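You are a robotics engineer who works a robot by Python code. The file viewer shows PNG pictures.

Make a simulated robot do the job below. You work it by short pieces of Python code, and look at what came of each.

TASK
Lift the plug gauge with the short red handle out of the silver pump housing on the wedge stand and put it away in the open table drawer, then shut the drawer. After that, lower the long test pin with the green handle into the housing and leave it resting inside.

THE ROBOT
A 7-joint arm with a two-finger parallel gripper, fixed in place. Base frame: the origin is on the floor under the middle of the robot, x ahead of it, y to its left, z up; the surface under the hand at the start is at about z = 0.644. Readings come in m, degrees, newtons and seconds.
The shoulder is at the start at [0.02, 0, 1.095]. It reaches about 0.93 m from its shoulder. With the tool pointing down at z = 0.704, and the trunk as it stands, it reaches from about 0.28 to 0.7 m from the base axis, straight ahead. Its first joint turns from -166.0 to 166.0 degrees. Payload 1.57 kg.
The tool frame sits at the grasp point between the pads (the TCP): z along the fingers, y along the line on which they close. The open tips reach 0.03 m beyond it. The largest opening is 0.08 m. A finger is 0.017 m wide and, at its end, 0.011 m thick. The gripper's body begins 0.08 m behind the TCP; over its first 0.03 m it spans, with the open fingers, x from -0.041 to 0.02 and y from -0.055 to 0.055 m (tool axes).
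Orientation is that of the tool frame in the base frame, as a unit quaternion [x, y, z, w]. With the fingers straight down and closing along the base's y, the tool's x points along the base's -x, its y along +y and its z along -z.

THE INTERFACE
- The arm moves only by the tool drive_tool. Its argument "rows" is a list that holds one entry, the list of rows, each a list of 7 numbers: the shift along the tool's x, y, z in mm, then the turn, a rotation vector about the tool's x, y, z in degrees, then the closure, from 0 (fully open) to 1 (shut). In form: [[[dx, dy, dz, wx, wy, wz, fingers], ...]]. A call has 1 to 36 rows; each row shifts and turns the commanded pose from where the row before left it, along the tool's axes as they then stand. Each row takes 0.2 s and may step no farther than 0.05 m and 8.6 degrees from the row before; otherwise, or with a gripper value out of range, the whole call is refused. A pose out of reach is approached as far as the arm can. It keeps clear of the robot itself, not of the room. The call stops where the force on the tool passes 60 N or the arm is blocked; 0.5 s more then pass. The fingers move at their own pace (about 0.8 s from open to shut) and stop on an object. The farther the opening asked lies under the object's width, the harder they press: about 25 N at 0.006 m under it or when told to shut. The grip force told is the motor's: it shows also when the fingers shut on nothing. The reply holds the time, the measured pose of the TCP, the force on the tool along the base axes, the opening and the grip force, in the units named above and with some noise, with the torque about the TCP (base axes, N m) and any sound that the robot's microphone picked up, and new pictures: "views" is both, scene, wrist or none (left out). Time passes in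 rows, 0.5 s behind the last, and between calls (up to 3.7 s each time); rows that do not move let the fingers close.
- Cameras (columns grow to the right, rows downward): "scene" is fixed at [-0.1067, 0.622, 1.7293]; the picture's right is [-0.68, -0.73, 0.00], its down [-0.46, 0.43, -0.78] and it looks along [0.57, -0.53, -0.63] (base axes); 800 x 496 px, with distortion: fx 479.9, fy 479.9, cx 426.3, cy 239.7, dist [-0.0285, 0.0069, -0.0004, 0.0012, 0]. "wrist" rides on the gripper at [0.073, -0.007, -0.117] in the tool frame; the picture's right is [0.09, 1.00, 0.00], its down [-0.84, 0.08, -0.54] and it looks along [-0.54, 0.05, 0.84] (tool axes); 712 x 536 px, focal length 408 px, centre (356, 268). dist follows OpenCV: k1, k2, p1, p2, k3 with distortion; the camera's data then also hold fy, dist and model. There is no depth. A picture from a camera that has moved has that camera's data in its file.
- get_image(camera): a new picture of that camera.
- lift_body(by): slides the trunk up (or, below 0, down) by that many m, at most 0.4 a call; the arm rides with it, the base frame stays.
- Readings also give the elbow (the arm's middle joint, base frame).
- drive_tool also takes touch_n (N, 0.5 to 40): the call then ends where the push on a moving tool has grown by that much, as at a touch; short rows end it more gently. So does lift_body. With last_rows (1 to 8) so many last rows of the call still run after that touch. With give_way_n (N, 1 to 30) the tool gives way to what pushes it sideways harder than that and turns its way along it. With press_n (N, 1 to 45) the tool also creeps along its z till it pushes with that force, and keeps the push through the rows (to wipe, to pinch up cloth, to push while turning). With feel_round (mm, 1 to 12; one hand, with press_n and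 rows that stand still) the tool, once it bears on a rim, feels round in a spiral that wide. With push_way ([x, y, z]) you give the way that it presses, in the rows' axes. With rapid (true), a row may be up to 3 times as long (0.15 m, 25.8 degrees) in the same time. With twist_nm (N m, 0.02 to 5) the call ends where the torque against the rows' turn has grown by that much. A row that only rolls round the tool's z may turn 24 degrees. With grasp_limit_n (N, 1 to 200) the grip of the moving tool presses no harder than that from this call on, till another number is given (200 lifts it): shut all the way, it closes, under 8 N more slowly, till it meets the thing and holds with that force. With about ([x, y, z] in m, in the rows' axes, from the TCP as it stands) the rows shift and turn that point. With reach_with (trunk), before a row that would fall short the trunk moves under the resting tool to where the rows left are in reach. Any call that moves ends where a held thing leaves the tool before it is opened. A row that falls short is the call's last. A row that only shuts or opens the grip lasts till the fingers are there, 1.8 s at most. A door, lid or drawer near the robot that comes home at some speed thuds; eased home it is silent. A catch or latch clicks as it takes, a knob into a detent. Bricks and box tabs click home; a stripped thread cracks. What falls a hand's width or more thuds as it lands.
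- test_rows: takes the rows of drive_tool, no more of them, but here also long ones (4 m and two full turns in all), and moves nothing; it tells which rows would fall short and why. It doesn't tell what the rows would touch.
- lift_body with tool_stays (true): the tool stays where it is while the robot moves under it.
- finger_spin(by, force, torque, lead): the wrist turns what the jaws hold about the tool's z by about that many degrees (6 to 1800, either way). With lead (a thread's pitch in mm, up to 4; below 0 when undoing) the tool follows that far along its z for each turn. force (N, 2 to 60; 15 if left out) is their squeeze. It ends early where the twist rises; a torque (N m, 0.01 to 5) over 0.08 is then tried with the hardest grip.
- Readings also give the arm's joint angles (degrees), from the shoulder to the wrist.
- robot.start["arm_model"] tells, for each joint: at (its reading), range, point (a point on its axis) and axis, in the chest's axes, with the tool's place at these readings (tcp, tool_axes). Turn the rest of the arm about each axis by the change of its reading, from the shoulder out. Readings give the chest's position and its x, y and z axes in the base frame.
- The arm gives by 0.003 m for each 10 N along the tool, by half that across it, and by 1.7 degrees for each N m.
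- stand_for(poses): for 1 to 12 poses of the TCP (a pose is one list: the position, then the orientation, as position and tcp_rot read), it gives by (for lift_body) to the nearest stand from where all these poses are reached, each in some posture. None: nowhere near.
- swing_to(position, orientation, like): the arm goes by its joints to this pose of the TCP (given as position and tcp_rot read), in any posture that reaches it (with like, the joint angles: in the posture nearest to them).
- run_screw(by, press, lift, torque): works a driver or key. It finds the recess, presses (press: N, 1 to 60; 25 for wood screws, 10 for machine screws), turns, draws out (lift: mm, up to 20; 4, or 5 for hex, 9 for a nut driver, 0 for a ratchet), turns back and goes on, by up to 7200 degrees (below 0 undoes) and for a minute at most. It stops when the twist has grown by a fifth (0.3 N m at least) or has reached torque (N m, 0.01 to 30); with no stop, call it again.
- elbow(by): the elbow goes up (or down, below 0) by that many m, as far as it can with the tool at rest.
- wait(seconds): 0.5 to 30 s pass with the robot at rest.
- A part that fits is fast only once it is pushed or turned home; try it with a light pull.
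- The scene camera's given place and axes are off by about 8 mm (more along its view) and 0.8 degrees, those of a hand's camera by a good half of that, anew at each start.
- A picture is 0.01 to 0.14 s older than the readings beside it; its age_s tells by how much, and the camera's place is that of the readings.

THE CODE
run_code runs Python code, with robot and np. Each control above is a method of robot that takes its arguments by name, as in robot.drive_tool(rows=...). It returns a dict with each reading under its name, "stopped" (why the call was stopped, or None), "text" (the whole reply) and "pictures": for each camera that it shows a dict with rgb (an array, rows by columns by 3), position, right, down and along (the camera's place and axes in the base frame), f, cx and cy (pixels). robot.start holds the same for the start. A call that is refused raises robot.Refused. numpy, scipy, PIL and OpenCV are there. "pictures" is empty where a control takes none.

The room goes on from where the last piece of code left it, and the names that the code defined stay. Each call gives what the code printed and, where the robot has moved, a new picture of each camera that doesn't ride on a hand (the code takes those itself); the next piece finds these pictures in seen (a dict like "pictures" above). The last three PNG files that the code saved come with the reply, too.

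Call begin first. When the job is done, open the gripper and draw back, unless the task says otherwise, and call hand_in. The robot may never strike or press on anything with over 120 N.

Request:
begin()

```text
The code runs in /workdir/runs/start0.
time: 0.0
position: [0.3773, 0.1341, 1.3404]
tcp_rot: [0.0, 1.0, 0.0, 0.0]
wrist_force: [-0.5, 0.1, 0.1]
ft_torque: [-0.01, 0.04, -0.04]
grip_width: 0.0801
grip_force: 0.2
joint angles: [-15.7, 4.2, 5.5, 72.1, -0.4, 103.7, 21.1]
elbow: [0.0781, 0.019, 1.4512]
trunk travel left (down, up): [-0.275, 0.205]
chest position: [-0.0, 0.0002, 1.0945]
chest axes: [[1.0, -0.0002, 0.0], [0.0002, 1.0, 0.0], [0.0, 0.0, 1.0]]
at 0 s; pictures: scene
```

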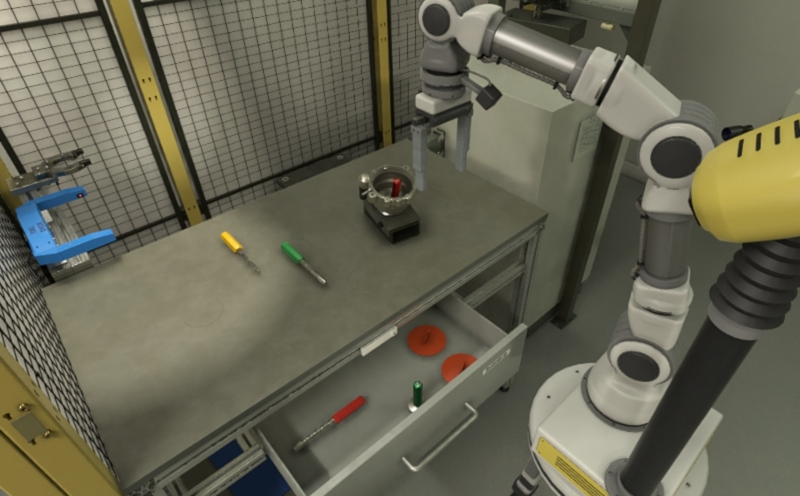

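```python
import numpy as np, cv2
from PIL import Image
print(robot.start.keys())
print(robot.start['arm_model'])
r=robot.get_image(camera='wrist')
print(r['text'])
p=r['pictures']['wrist']; print({k:v for k,v in p.items() if k!='rgb'})
Image.fromarray(p['rgb']).save('w0.png')
s=robot.start['pictures']['scene']; print({k:v for k,v in s.items() if k!='rgb'})
Image.fromarray(s['rgb']).resize((1600,992),Image.LANCZOS).save('s0.png')
```

```text
dict_keys(['stopped', 'text', 'time', 'position', 'tcp_rot', 'wrist_force', 'ft_torque', 'grip_width', 'grip_force', 'joint angles', 'elbow', 'trunk travel left (down, up)', 'chest position', 'chest axes', 'pictures', 'arm_model'])
{'at': [-15.67, 4.23, 5.51, 72.11, -0.42, 103.68, 21.07], 'range': [[-164.0, 164.0], [-84.0, 118.0], [-147.0, 147.0], [2.0, 147.0], [-164.0, 164.0], [-115.0, 115.0], [-172.0, 172.0]], 'point': [[0.02, 0.0, -0.14], [0.02, 0.0, 0.0], [0.0277, 0.0021, 0.1077], [0.0773, 0.0195, 0.3565], [0.1685, 0.0543, 0.4155], [0.3782, 0.1351, 0.4702], [0.3782, 0.1351, 0.4002]], 'axis': [[0.0, 0.0, -1.0], [-0.27, 0.9629, 0.0], [0.0709, 0.0199, 0.9973], [-0.3609, 0.9326, 0.0071], [0.9067, 0.3491, 0.2366], [-0.3593, 0.9332, 0.0], [0.0, 0.0, -1.0]], 'slides': [False, False, False, False, False, False, False], 'tcp': [0.3782, 0.1351, 0.2452], 'tool_axes': [[-1.0, 0.0002, 0.0], [0.0002, 1.0, 0.0], [0.0, 0.0, -1.0]]}
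taken
{'position': array([0.3032, 0.1278, 1.4584]), 'right': array([-9.080e-02,  9.959e-01, -9.000e-04]), 'down': array([0.8362, 0.0768, 0.543 ]), 'along': array([ 0.5408,  0.0485, -0.8398]), 'f': 408.4, 'cx': 356.0, 'cy': 268.0, 'age_s': 0.099}
{'position': array([-0.1067,  0.622 ,  1.7293]), 'right': array([-0.6801, -0.7331,  0.    ]), 'down': array([-0.4621,  0.4287, -0.7763]), 'along': array([ 0.5691, -0.528 , -0.6303]), 'f': 479.9, 'cx': 426.3, 'cy': 239.7, 'fy': 479.9, 'dist': array([-0.0285,  0.0069, -0.0004,  0.0012,  0.    ]), 'model': 'radial', 'age_s': 0.081}
at 0 s; pictures: w0.png, s0.png
```

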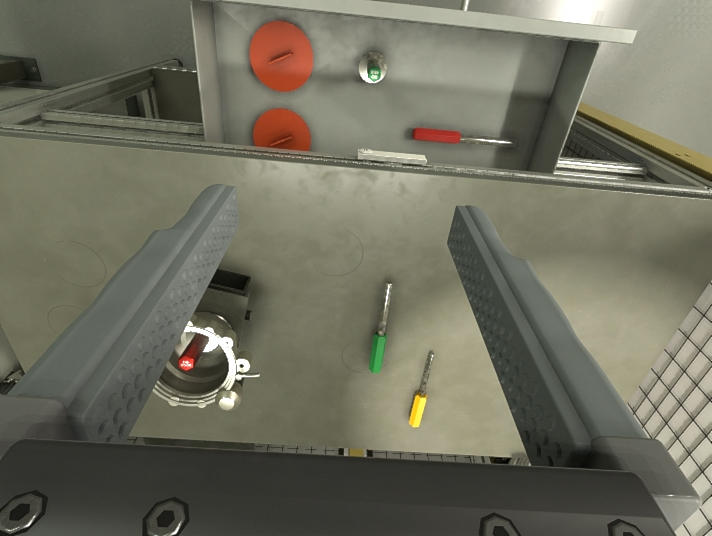

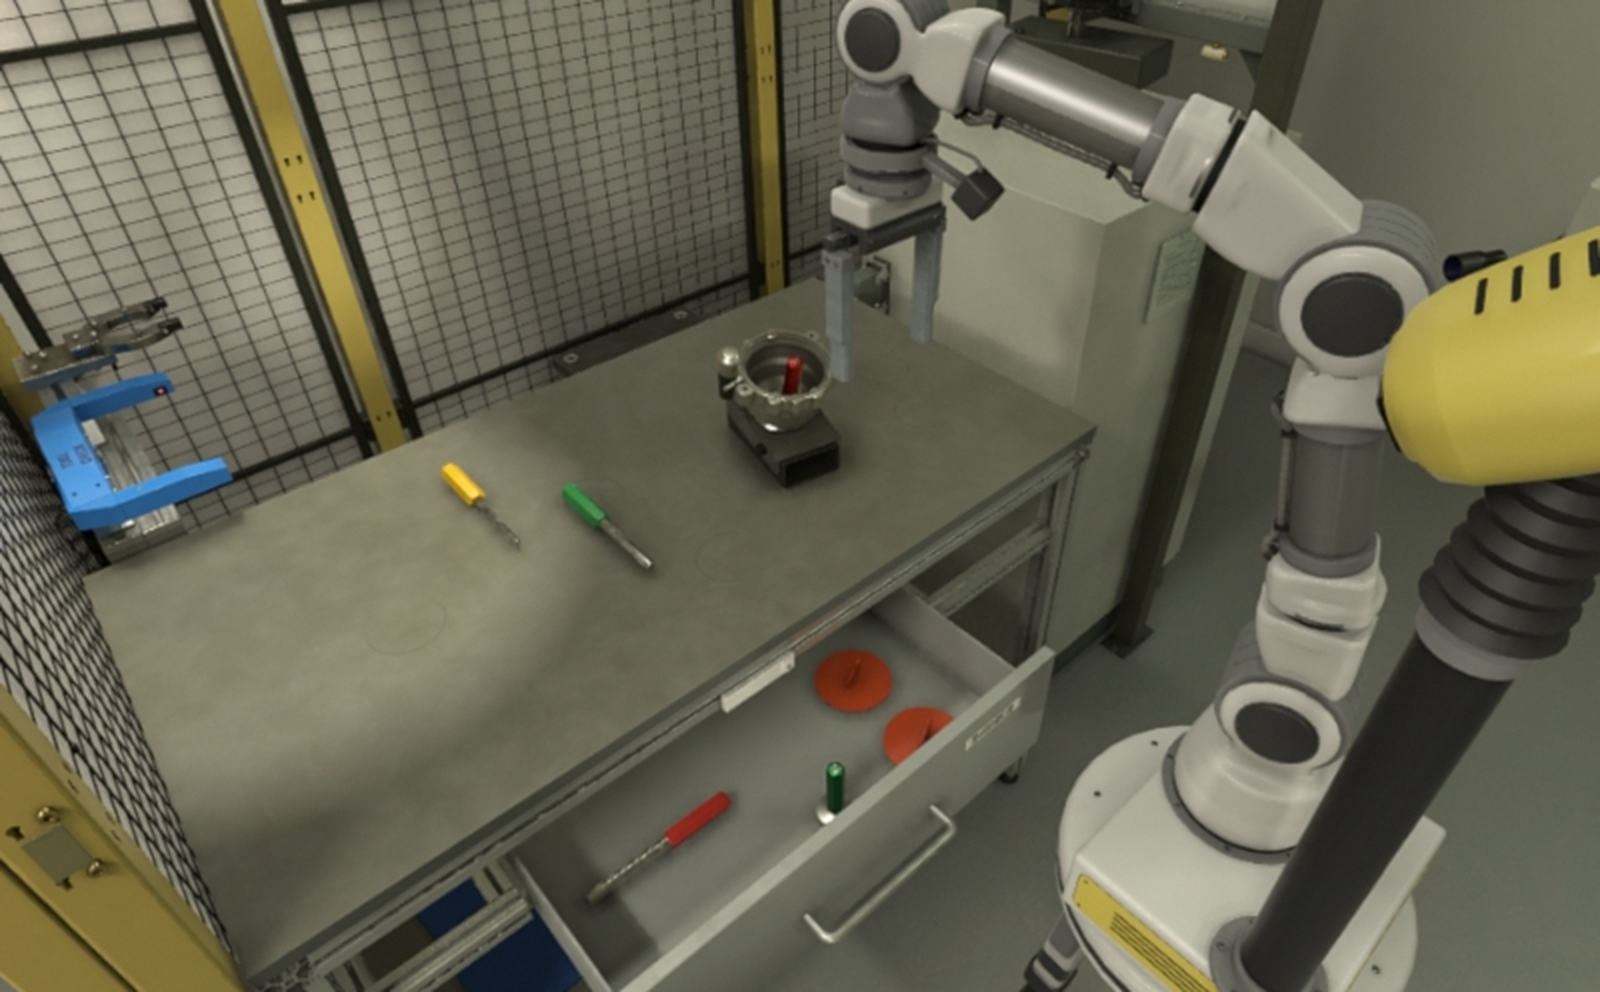

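```python
from scipy.spatial.transform import Rotation as Rot
def ray(p,uv):
    u,v=uv
    if 'dist' in p and p['dist'] is not None:
        K=np.array([[p['f'],0,p['cx']],[0,p.get('fy',p['f']),p['cy']],[0,0,1]])
        xy=cv2.undistortPoints(np.array([[[u,v]]],float),K,np.array(p['dist'],float))[0,0]
    else: xy=np.array([(u-p['cx'])/p['f'],(v-p['cy'])/p['f']])
    d=np.array(p['right'])*xy[0]+np.array(p['down'])*xy[1]+np.array(p['along'])
    return np.array(p['position']),d/np.linalg.norm(d)
def tri(obs):
    A=np.zeros((3,3));b=np.zeros(3);rs=[]
    for p,uv in obs:
        o,d=ray(p,uv);M=np.eye(3)-np.outer(d,d);A+=M;b+=M@o;rs.append((o,M))
    x=np.linalg.solve(A,b)
    return x,[round(float(np.linalg.norm(M@(x-o)))*1000,1) for o,M in rs]
def onz(p,uv,z):
    o,d=ray(p,uv);return o+d*(z-o[2])/d[2]
def proj(p,X):
    X=np.array(X)-np.array(p['position'])
    c=np.array([X@p['right'],X@p['down'],X@p['along']])
    x,y=c[0]/c[2],c[1]/c[2]
    if 'dist' in p:
        k1,k2,p1,p2,k3=p['dist'];r2=x*x+y*y;f=1+k1*r2+k2*r2*r2+k3*r2**3
        x,y=x*f+2*p1*x*y+p2*(r2+2*x*x),y*f+p1*(r2+2*y*y)+2*p2*x*y
    return np.array([p['f']*x+p['cx'],p.get('fy',p['f'])*y+p['cy']])
def crop(p,box,k=4,name='c.png',grid=True):
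    x0,y0,x1,y1=box
    im=Image.fromarray(p['rgb']).crop(box).resize(((x1-x0)*k,(y1-y0)*k),Image.BICUBIC)
    if grid:
        from PIL import ImageDraw
        d=ImageDraw.Draw(im)
        st=10 if (x1-x0)<=160 else (20 if (x1-x0)<=360 else 50)
        for x in range((x0//st+1)*st,x1,st):
            X=(x-x0+.5)*k;d.line([(X,0),(X,8)],fill=(255,255,0));d.text((X+2,8),str(x),fill=(255,255,0))
        for y in range((y0//st+1)*st,y1,st):
            Y=(y-y0+.5)*k;d.line([(0,Y),(8,Y)],fill=(255,255,0));d.text((10,Y-5),str(y),fill=(255,255,0))
    im.save(name)
W0=p;S0=s
np.set_printoptions(precision=4,suppress=True)
for n,a,b in [('plugtop',(397,180),(186,365)),('green handle end',(285,245),(376,371)),('green tip',(325,283),(389,284)),('yellow end',(224,234),(415,426)),('red handle end',(363,399),(413,135)),('red tip',(295,450),(514,144)),('green gauge top',(417.5,383),(374,73)),('disc',(426,340),(281,135)),('label l',(362,352),(426,160)),('label r',(396,330),(359,154)),('front corner',(524,325),(192,-20))]:
    print(n,*tri([(S0,a),(W0,b)]))
crop(S0,(340,140,460,260),8,'c1.png');crop(W0,(130,250,290,430),6,'c2.png')
```

```text
plugtop [ 0.7711 -0.0821  1.0294] [1.0, 1.0]
green handle end [0.8981 0.2206 0.8943] [3.3, 3.3]
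green tip [0.6993 0.2202 0.887 ] [0.8, 0.8]
yellow end [1.0538 0.3241 0.8986] [3.5, 3.5]
red handle end [0.5161 0.2631 0.6263] [4.1, 4.1]
red tip [0.5131 0.4673 0.632 ] [3.2, 3.2]
green gauge top [0.4009 0.1697 0.7283] [7.9, 7.9]
disc [0.5476 0.0022 0.6173] [10.5, 10.5]
label l [0.5006 0.2568 0.8302] [3.5, 3.5]
label r [0.5036 0.1519 0.8213] [3.7, 3.7]
front corner [ 0.2976 -0.078   0.8355] [1.1, 1.1]
at 0 s; pictures: c1.png, c2.png
```

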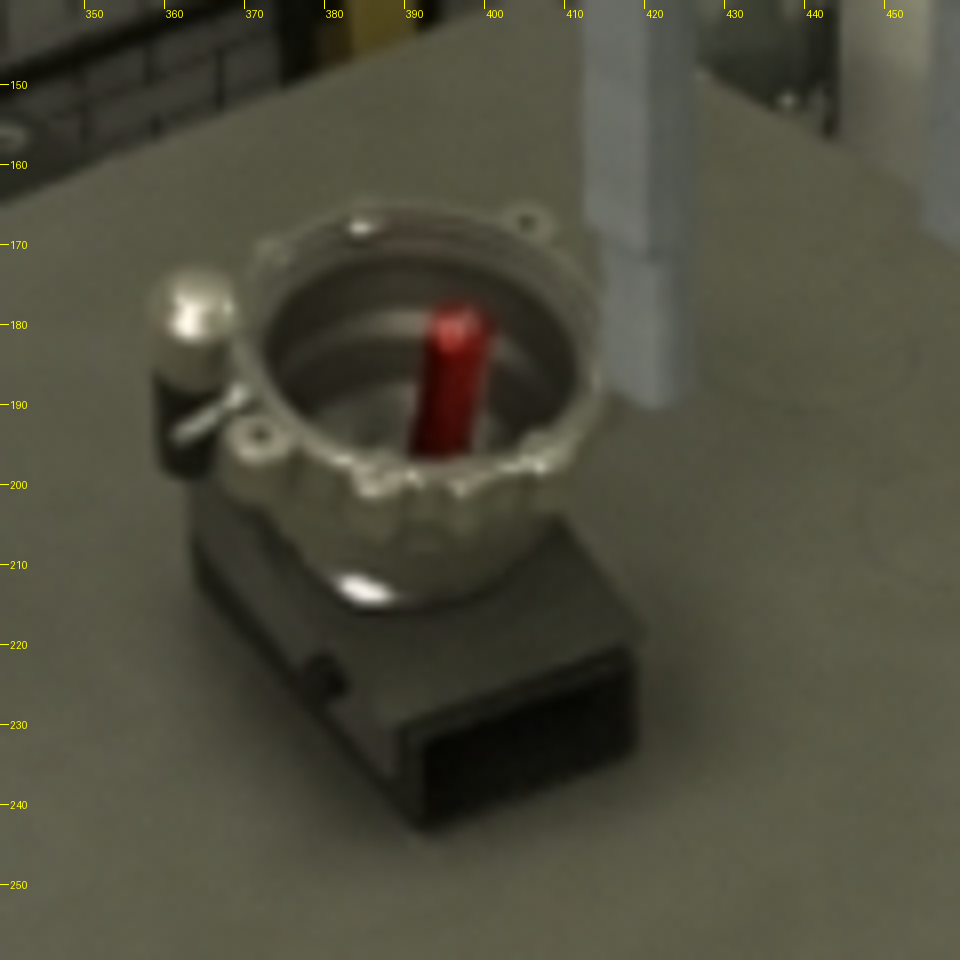

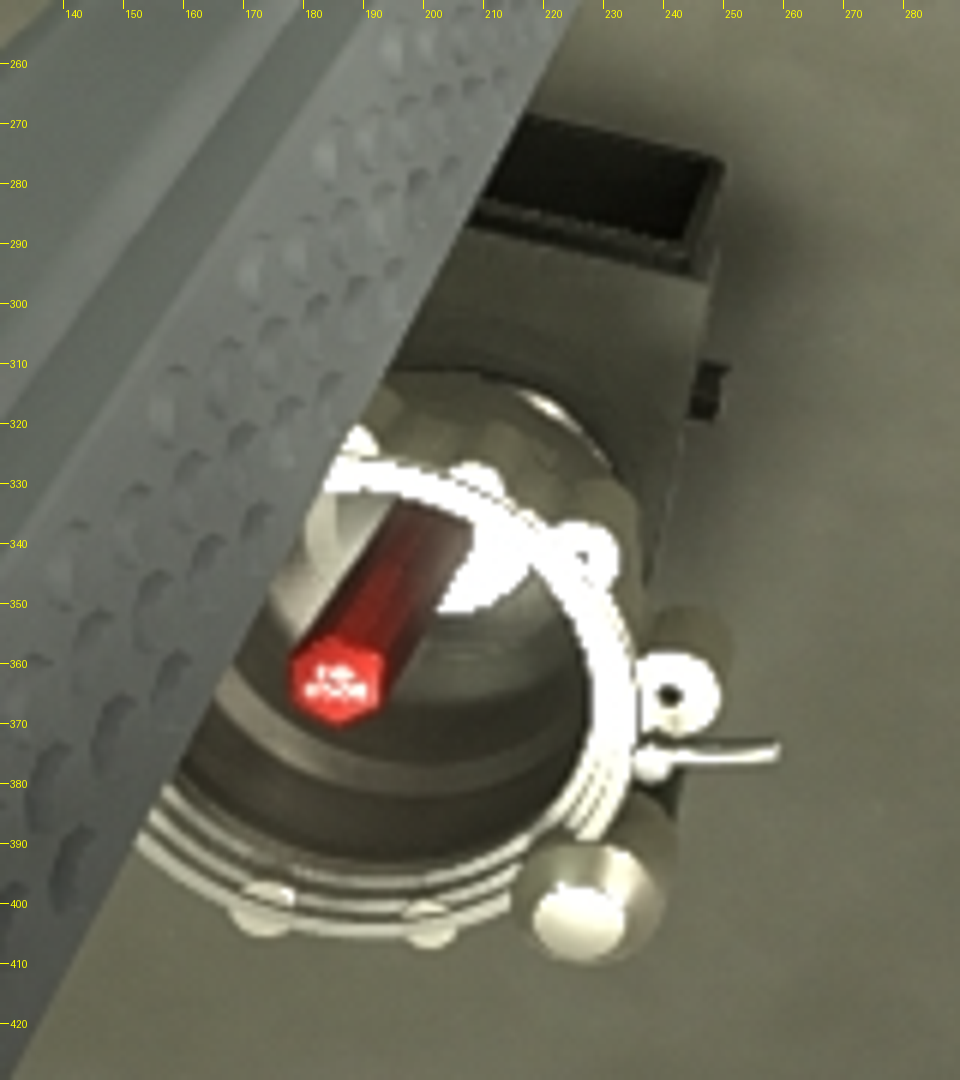

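```python
state={'last':robot.start,'g':0.0}
def pose(r=None):
    r=r or state['last']
    return np.array(r['position'],float),Rot.from_quat(r['tcp_rot'])
def mkrows(p0,R0,p1,R1,g,step=0.03,astep=6,n=None):
    p1=np.array(p1,float)
    rv=(R0.inv()*R1).as_rotvec()
    if n is None: n=int(max(1,np.ceil(np.linalg.norm(p1-p0)/step),np.ceil(np.degrees(np.linalg.norm(rv))/astep)))
    rows=[];R=R0
    for i in range(n):
        d=R.inv().apply((p1-p0)/n)*1000
        rows.append([*map(float,d),*map(float,np.degrees(rv/n)),float(g)])
        R=R*Rot.from_rotvec(rv/n)
    return rows
def show(r):
    print('t',r['time'],'pos',np.array(r['position']),'q',np.array(r['tcp_rot']),'F',r['wrist_force'],'T',r['ft_torque'],'w',r['grip_width'],'gf',r['grip_force'],'stop',r['stopped'])
    ex=[l for l in r['text'].split('\n') if not any(l.startswith(k) for k in ('time','position','tcp_rot','wrist_force','ft_torque','grip_','joint','elbow','trunk','chest'))]
    if ex: print('  ',ex)
def drive(rows,**kw):
    r=robot.drive_tool(rows=[rows],**kw);state['last']=r;state['g']=rows[-1][6];show(r);return r
def move(p1,R1=None,g=None,step=0.03,astep=6,n=None,**kw):
    p0,R0=pose()
    if R1 is None:R1=R0
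    if g is None:g=state['g']
    rows=mkrows(p0,R0,p1,R1,g,step,astep,n)
    for i in range(0,len(rows),36):
        r=drive(rows[i:i+36],**kw)
        if r['stopped']:break
    return r
def test(p1,R1=None):
    p0,R0=pose()
    if R1 is None:R1=R0
    rows=mkrows(p0,R0,p1,R1,state['g'],0.045,8)
    print(robot.test_rows(rows=[rows])['text'])
def wimg(name=None):
    r=robot.get_image(camera='wrist');p=r['pictures']['wrist']
    if name:Image.fromarray(p['rgb']).save(name)
    return p
def simg():
    return robot.get_image(camera='scene')['pictures']['scene']
DOWN=Rot.from_quat([0,1,0,0])
test([0.62,-0.08,1.22],DOWN)
r=move([0.62,-0.08,1.22],DOWN)
print(r['text'])
W1=wimg('w1.png')
```

```text
every row is in reach
t 2.9 pos [ 0.6178 -0.0791  1.2203] q [0.    1.    0.001 0.   ] F [-0.1, 0.7, 0.7] T [-0.01, 0.0, -0.01] w 0.0801 gf 0.0 stop None
time: 2.9
position: [0.6178, -0.0791, 1.2203]
tcp_rot: [0.0, 1.0, 0.001, 0.0]
wrist_force: [-0.1, 0.7, 0.7]
ft_torque: [-0.01, 0.0, -0.01]
grip_width: 0.0801
grip_force: 0.0
joint angles: [7.0, 47.8, -2.6, 25.1, 2.1, 107.1, -8.1]
elbow: [0.3045, -0.0381, 1.3119]
joints allow a turn about the tool's z of: [180.0, -170.0]
trunk travel left (down, up): [-0.275, 0.205]
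chest position: [-0.0002, 0.0003, 1.0945]
chest axes: [[1.0, 0.0, 0.0003], [0.0, 1.0, -0.0001], [-0.0003, 0.0001, 1.0]]
at 3 s; pictures: scene, w1.png
```

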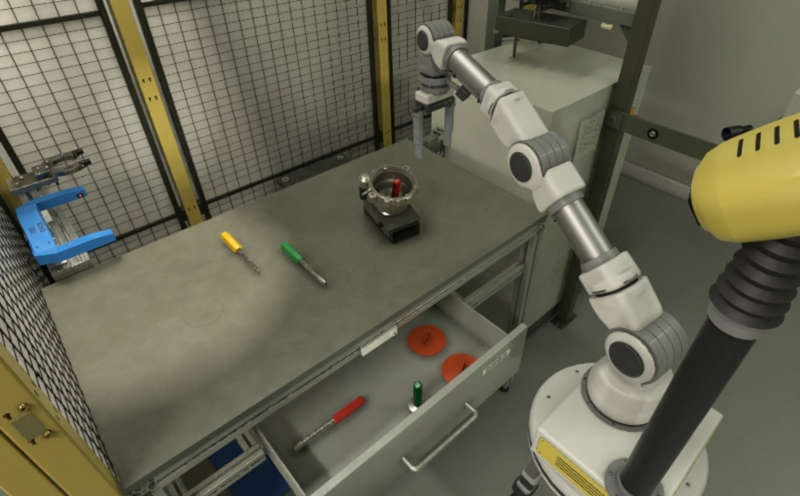

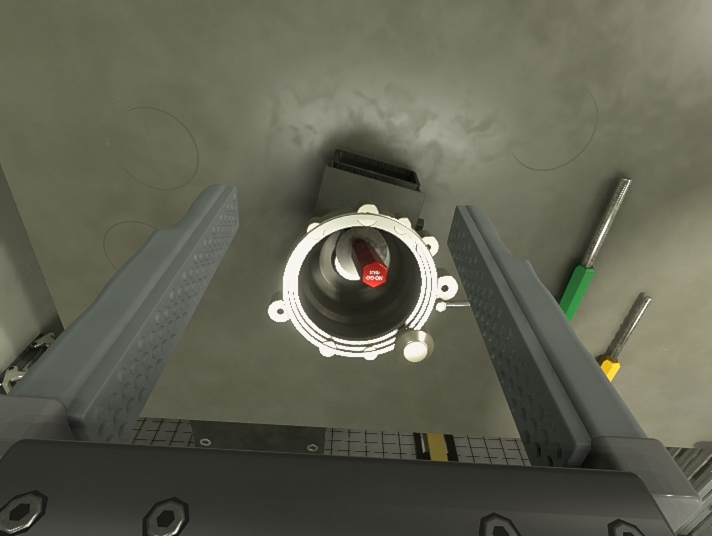

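```python
crop(W1,(260,140,480,380),4,'c1.png')
print(robot.stand_for(poses=[[0.77,-0.08,1.0,0,1,0,0],[0.77,-0.08,1.2,0,1,0,0]])['text'])
r=move([0.60,-0.17,1.16],DOWN)
W2=wimg('w2.png')
r=move([0.60,0.01,1.16],DOWN)
W3=wimg('w3.png')
```

```text
by: None
t 4.2 pos [ 0.6025 -0.1701  1.1604] q [0.    1.    0.001 0.   ] F [-0.9, -0.3, 0.4] T [-0.02, 0.01, -0.03] w 0.0801 gf 0.1 stop None
t 6.0 pos [0.5999 0.0128 1.1592] q [ 0.     1.    -0.001  0.   ] F [0.1, -0.7, -0.1] T [-0.02, 0.01, -0.02] w 0.0801 gf 0.1 stop None
at 6 s; pictures: scene, c1.png, w2.png, w3.png
```

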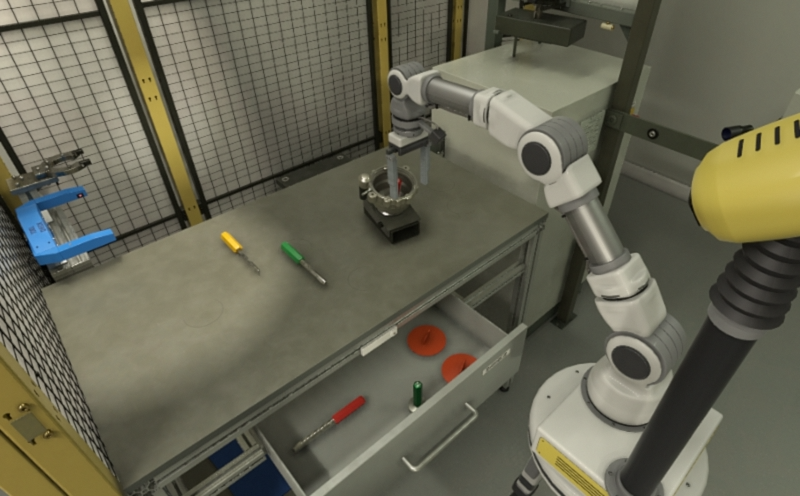

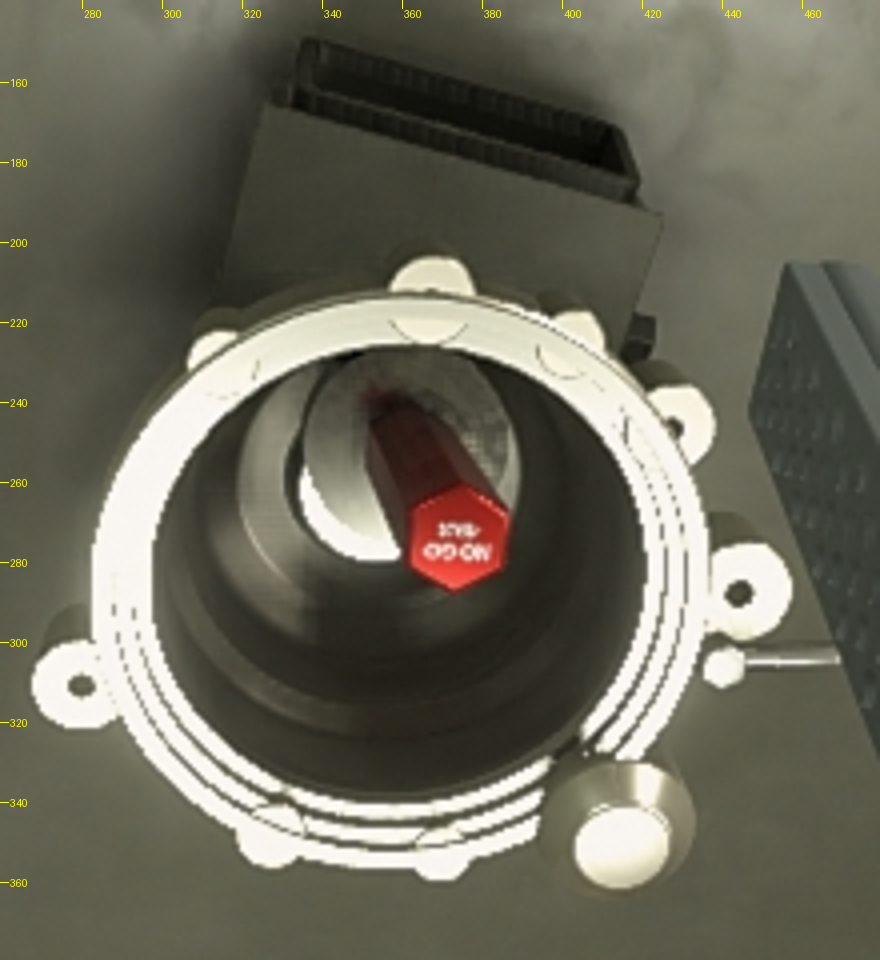

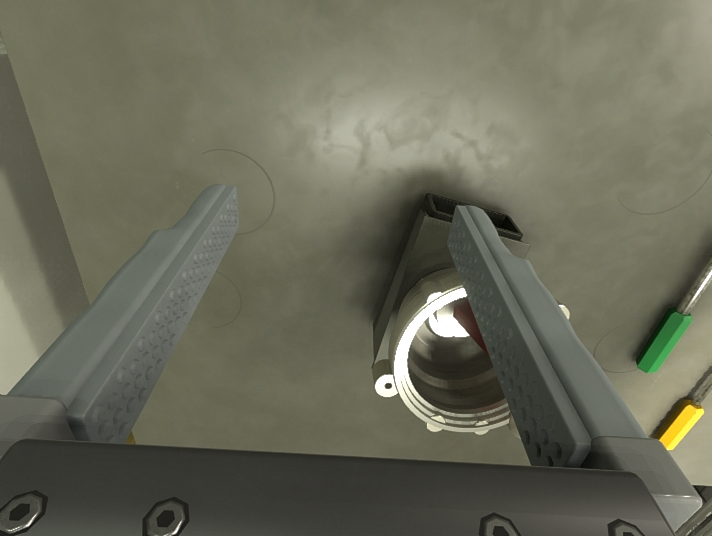

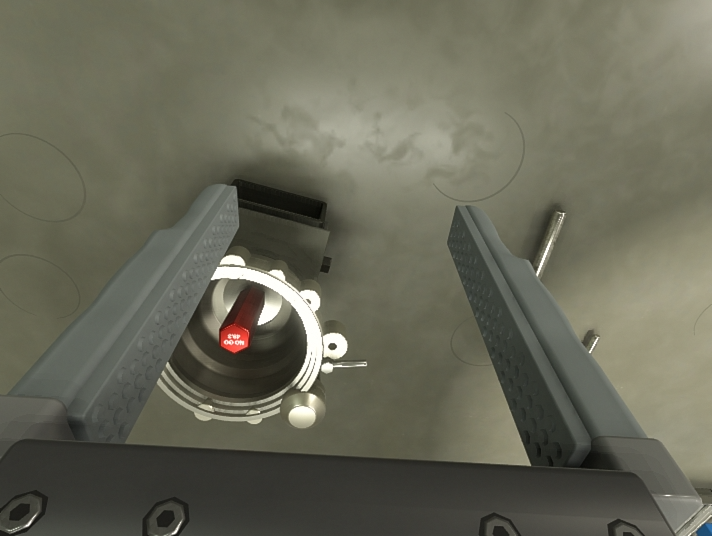

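```python
crop(W3,(150,220,390,450),4,'c1.png')
r=move([0.66,-0.10,1.14],DOWN)
W4=wimg()
crop(W4,(230,100,530,400),3,'c2.png')
r=move([0.56,-0.12,1.08],Rot.from_rotvec([0,np.radians(-25),0])*DOWN)
W5=wimg('w5.png')
```

```text
t 7.7 pos [ 0.6597 -0.1032  1.14  ] q [ 0.     1.    -0.001  0.   ] F [0.2, 0.9, -0.9] T [0.0, 0.0, 0.0] w 0.0801 gf 0.0 stop None
t 9.2 pos [ 0.5594 -0.1168  1.0814] q [0.001 0.976 0.    0.217] F [-0.1, -0.2, -0.3] T [0.0, -0.05, 0.02] w 0.0801 gf 0.2 stop None
at 9 s; pictures: scene, c1.png, c2.png, w5.png
```

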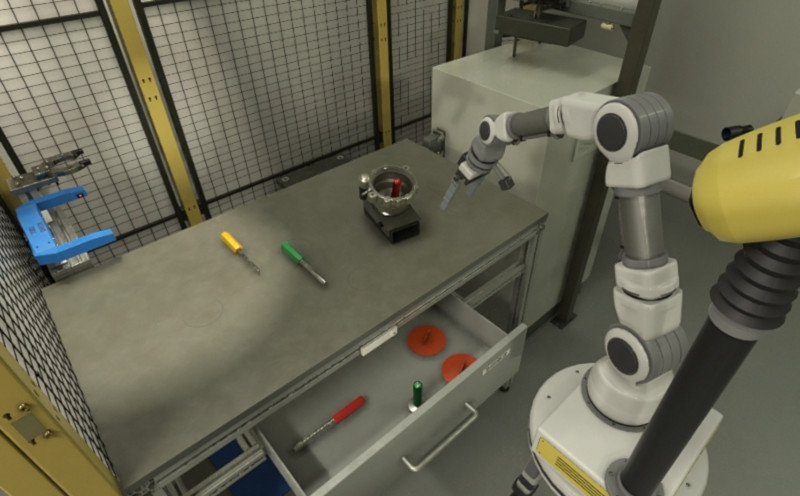

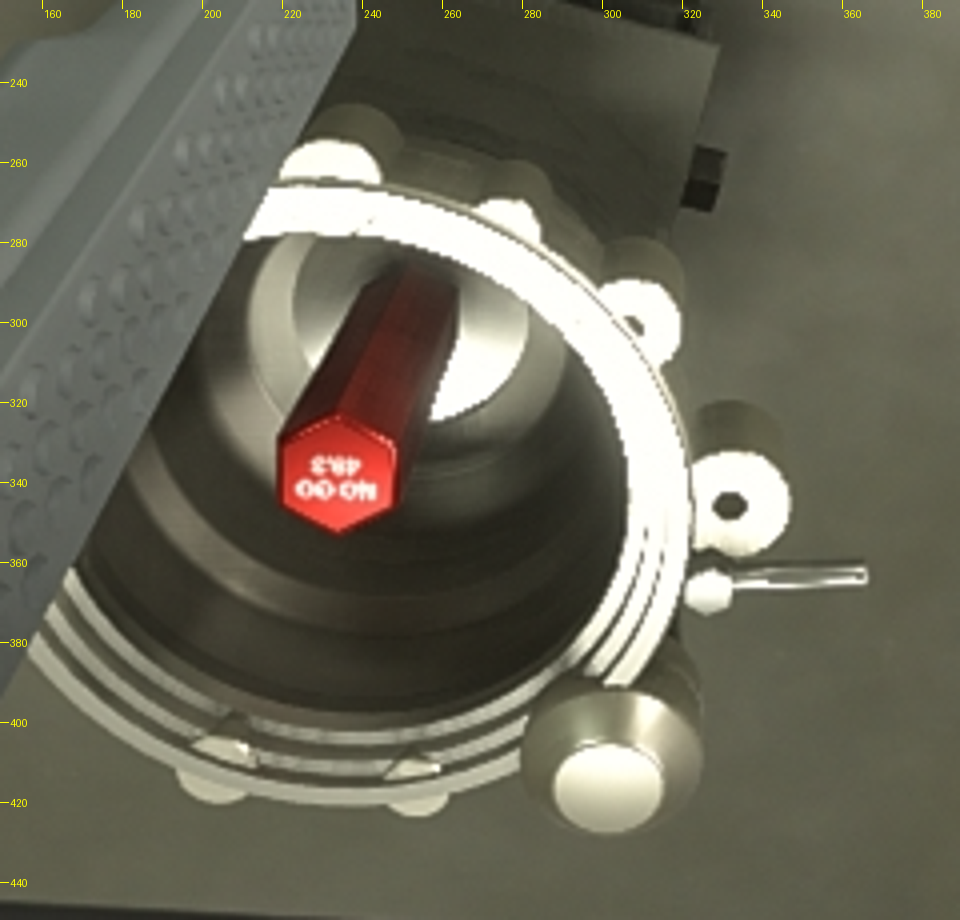

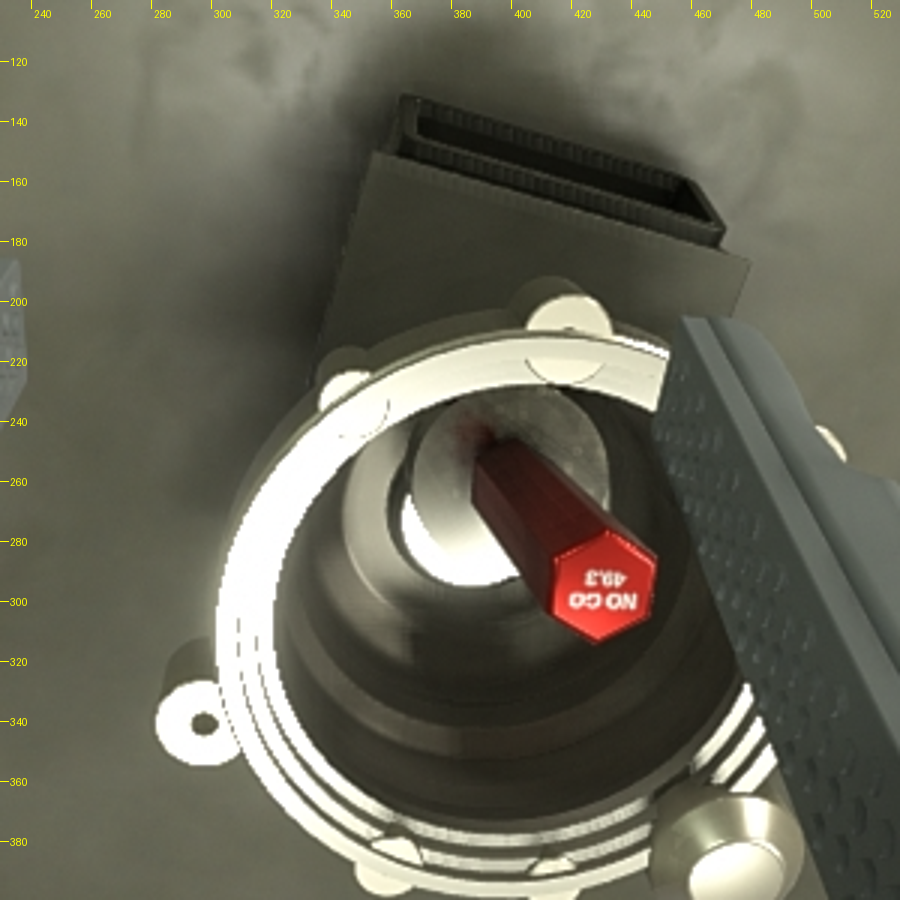

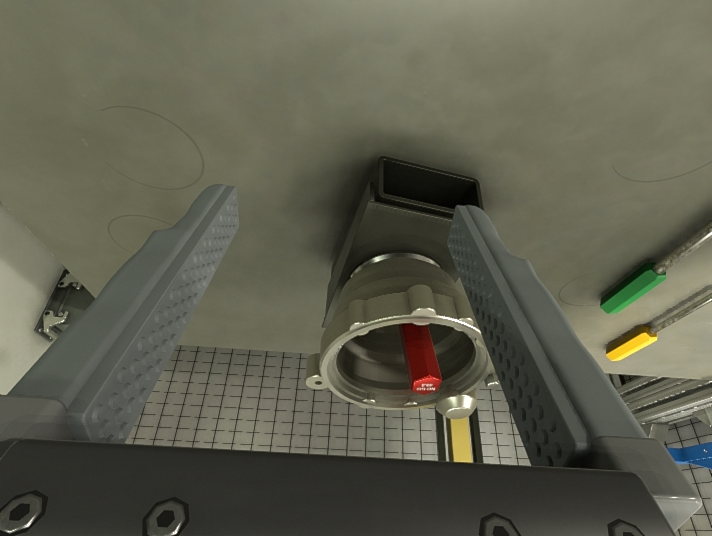

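```python
def uc(x0,y0,k): return lambda X,Y:(X/k+x0-.5,Y/k+y0-.5)
a1=uc(260,140,4);a3=uc(150,220,4);a4=uc(230,100,3);a0=uc(130,250,6)
h1=[(462,482),(508,512),(505,567),(455,592),(410,566),(413,511)]
h3=[(338,414),(397,441),(398,503),(337,534),(278,503),(278,441)]
h4=[(609,531),(656,560),(653,617),(597,645),(552,614),(555,559)]
HX=[]
for i in range(6):
    x,e=tri([(W1,a1(*h1[i])),(W3,a3(*h3[i])),(W4,a4(*h4[i]))]);HX.append(x);print(x,e)
HX=np.array(HX);c=HX.mean(0);print('c',c,np.linalg.norm(HX-c,axis=1),np.linalg.svd(HX-c)[2][2])
print('lugL',*tri([(W1,a1(82,685)),(W4,a4(204,724)),(W2,(388,385)),(W5,(317,381.5))]))
print('lugR',*tri([(W1,a1(740,594)),(W3,a3(730,505)),(W0,a0(671,695))]))
print('lugUR',*tri([(W1,a1(675,428)),(W3,a3(633,326)),(W0,a0(582,555))]))
print('knob',*tri([(W1,a1(622,847)),(W3,a3(609,788)),(W4,a4(736,878))]))
crop(W5,(290,230,520,430),4,'c1.png')
crop(W2,(360,180,580,440),4,'c2.png')
```

```text
[ 0.7034 -0.0574  1.0766] [0.7, 0.2, 0.5]
[ 0.7084 -0.048   1.0771] [0.8, 0.6, 0.3]
[ 0.7181 -0.0474  1.0814] [0.7, 0.6, 0.2]
[ 0.7232 -0.0569  1.084 ] [0.9, 0.6, 0.6]
[ 0.7179 -0.0661  1.0833] [1.1, 0.7, 0.5]
[ 0.7086 -0.0665  1.0789] [1.1, 0.7, 0.6]
c [ 0.7133 -0.0571  1.0802] [0.0105 0.0107 0.0108 0.0106 0.0106 0.0106] [ 0.3732 -0.0934 -0.923 ]
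lugL [ 0.7705 -0.1308  1.0621] [0.5, 0.2, 0.9, 1.2]
lugR [0.7378 0.0069 1.0556] [0.7, 0.7, 0.3]
lugUR [ 0.7032 -0.0126  1.0483] [0.9, 0.7, 0.7]
knob [ 0.7918 -0.012   1.0772] [1.0, 0.4, 0.7]
at 9 s; pictures: c1.png, c2.png
```

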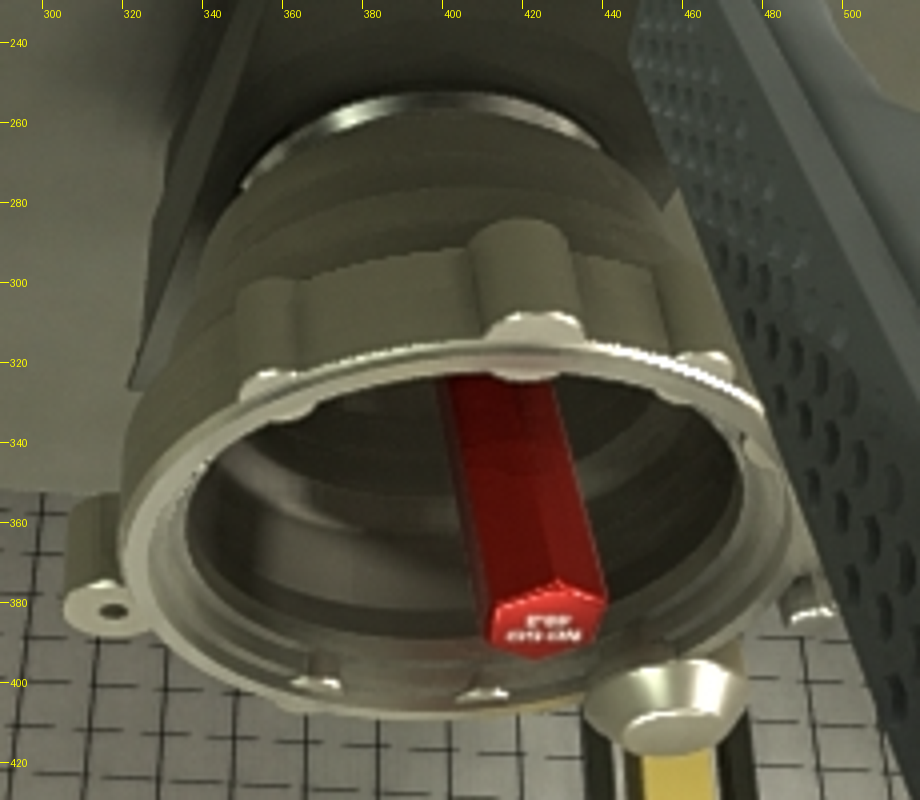

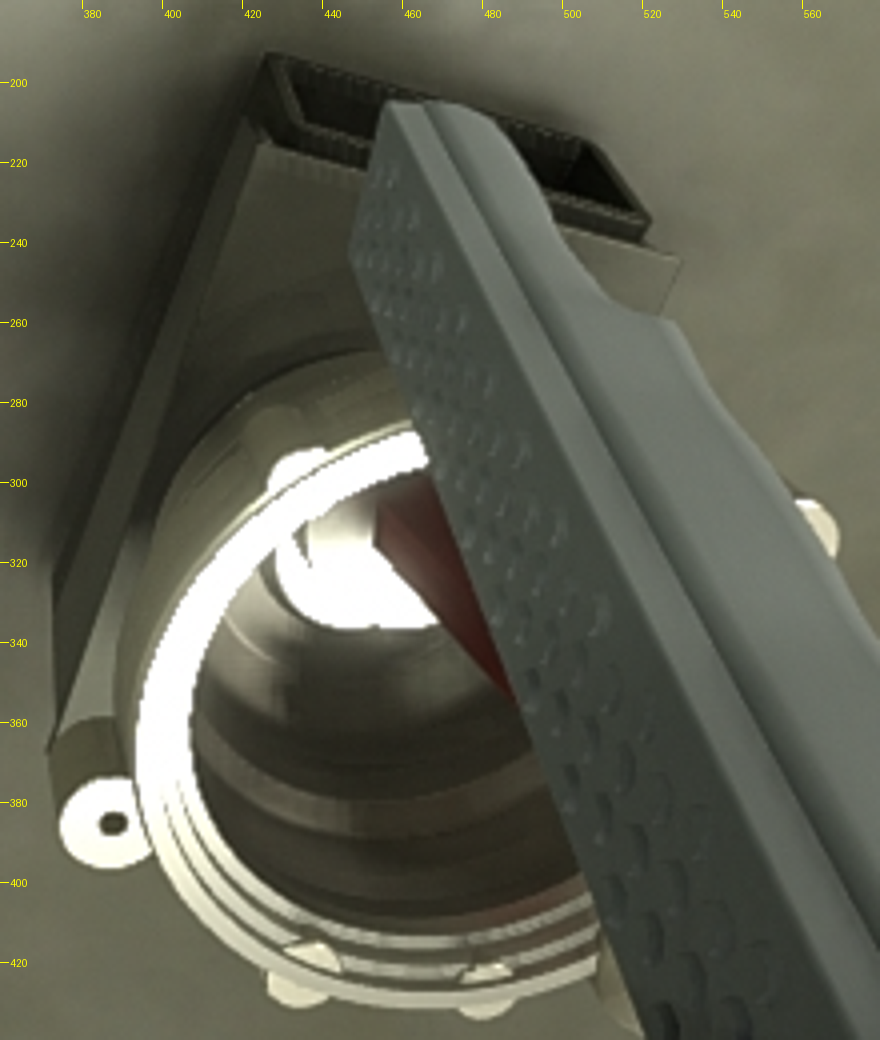

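```python
def frame(z,yhint):
    z=np.array(z,float);z/=np.linalg.norm(z);y=np.array(yhint,float);y-=z*(y@z);y/=np.linalg.norm(y)
    return Rot.from_matrix(np.array([np.cross(y,z),y,z]).T)
n0=np.array([-0.3732,0.0934,0.923]);top=c.copy()
RA=frame(-n0,[0,1,0])
Rz=lambda a:Rot.from_rotvec([0,0,np.radians(a)])
r=move([0.58,-0.08,1.18],RA)
r=move(top+n0*0.085,RA*Rz(80),astep=8)
W6=wimg('w6.png')
r=move(top+n0*0.085,RA*Rz(0),astep=8)
W7=wimg('w7.png')
r=move(top+n0*0.085,RA*Rz(-80),astep=8)
W8=wimg('w8.png')
```

```text
t 10.4 pos [ 0.5803 -0.0826  1.1782] q [ 0.006  0.98  -0.045  0.192] F [0.3, -0.2, 0.7] T [-0.03, -0.01, 0.02] w 0.0801 gf 0.1 stop None
t 13.1 pos [ 0.6819 -0.0497  1.1598] q [0.64  0.744 0.084 0.176] F [0.4, 0.8, -0.6] T [0.02, -0.02, -0.02] w 0.0801 gf 0.0 stop None
t 15.8 pos [ 0.6824 -0.0477  1.1567] q [ 0.005  0.98  -0.045  0.193] F [-0.4, 0.9, -0.4] T [0.0, -0.04, 0.0] w 0.0801 gf 0.0 stop None
t 18.2 pos [ 0.6808 -0.051   1.1591] q [-0.623  0.758 -0.156  0.117] F [0.2, 0.0, 0.4] T [0.04, 0.02, 0.01] w 0.0801 gf 0.0 stop None
at 18 s; pictures: scene, w6.png, w7.png, w8.png
```

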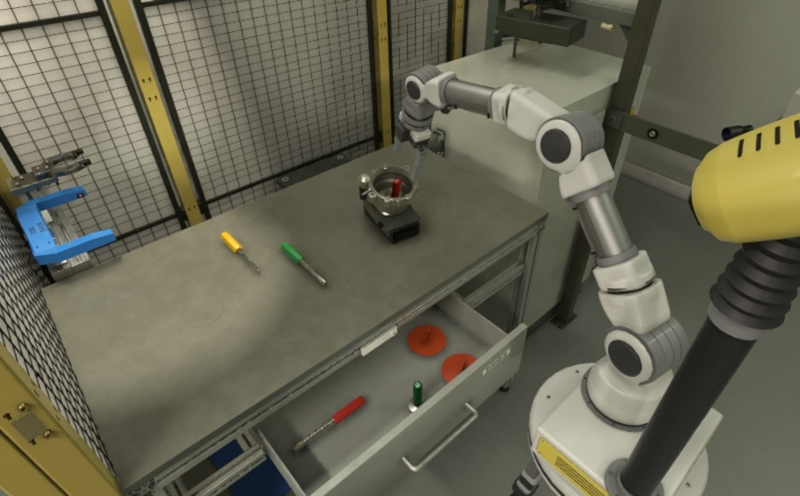

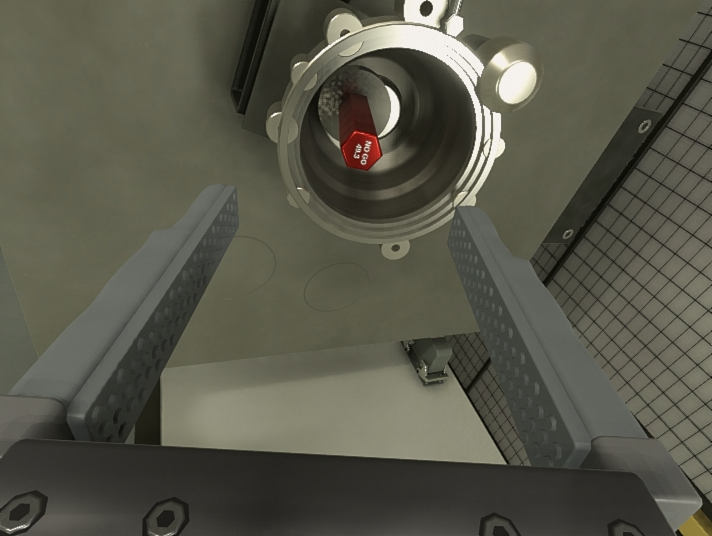

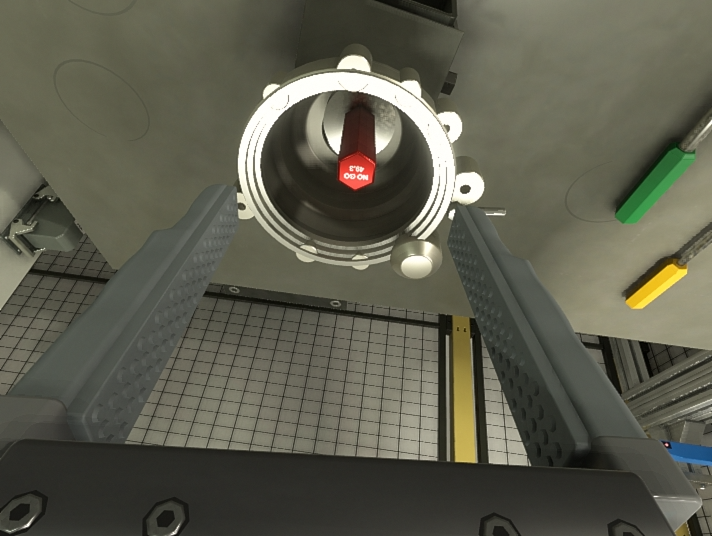

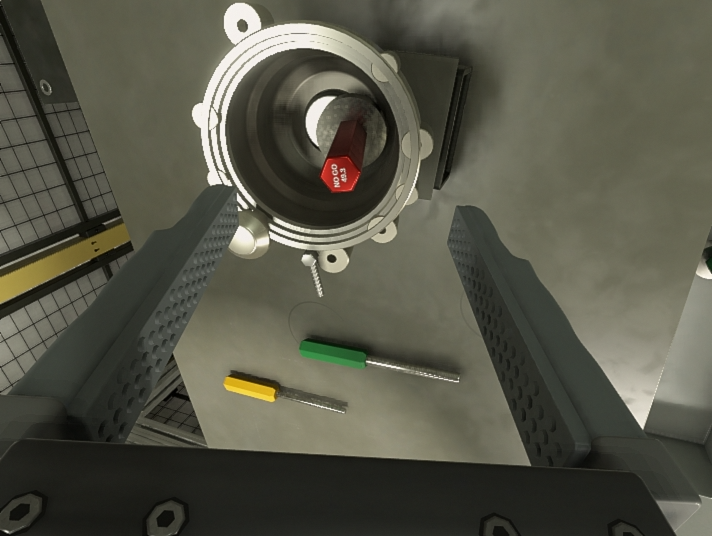

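```python
crop(W6,(260,0,550,270),4,'c1.png')
crop(W7,(225,40,515,290),4,'c2.png')
crop(W8,(180,0,470,300),4,'c3.png')
```

```text
at 18 s; pictures: c1.png, c2.png, c3.png
```

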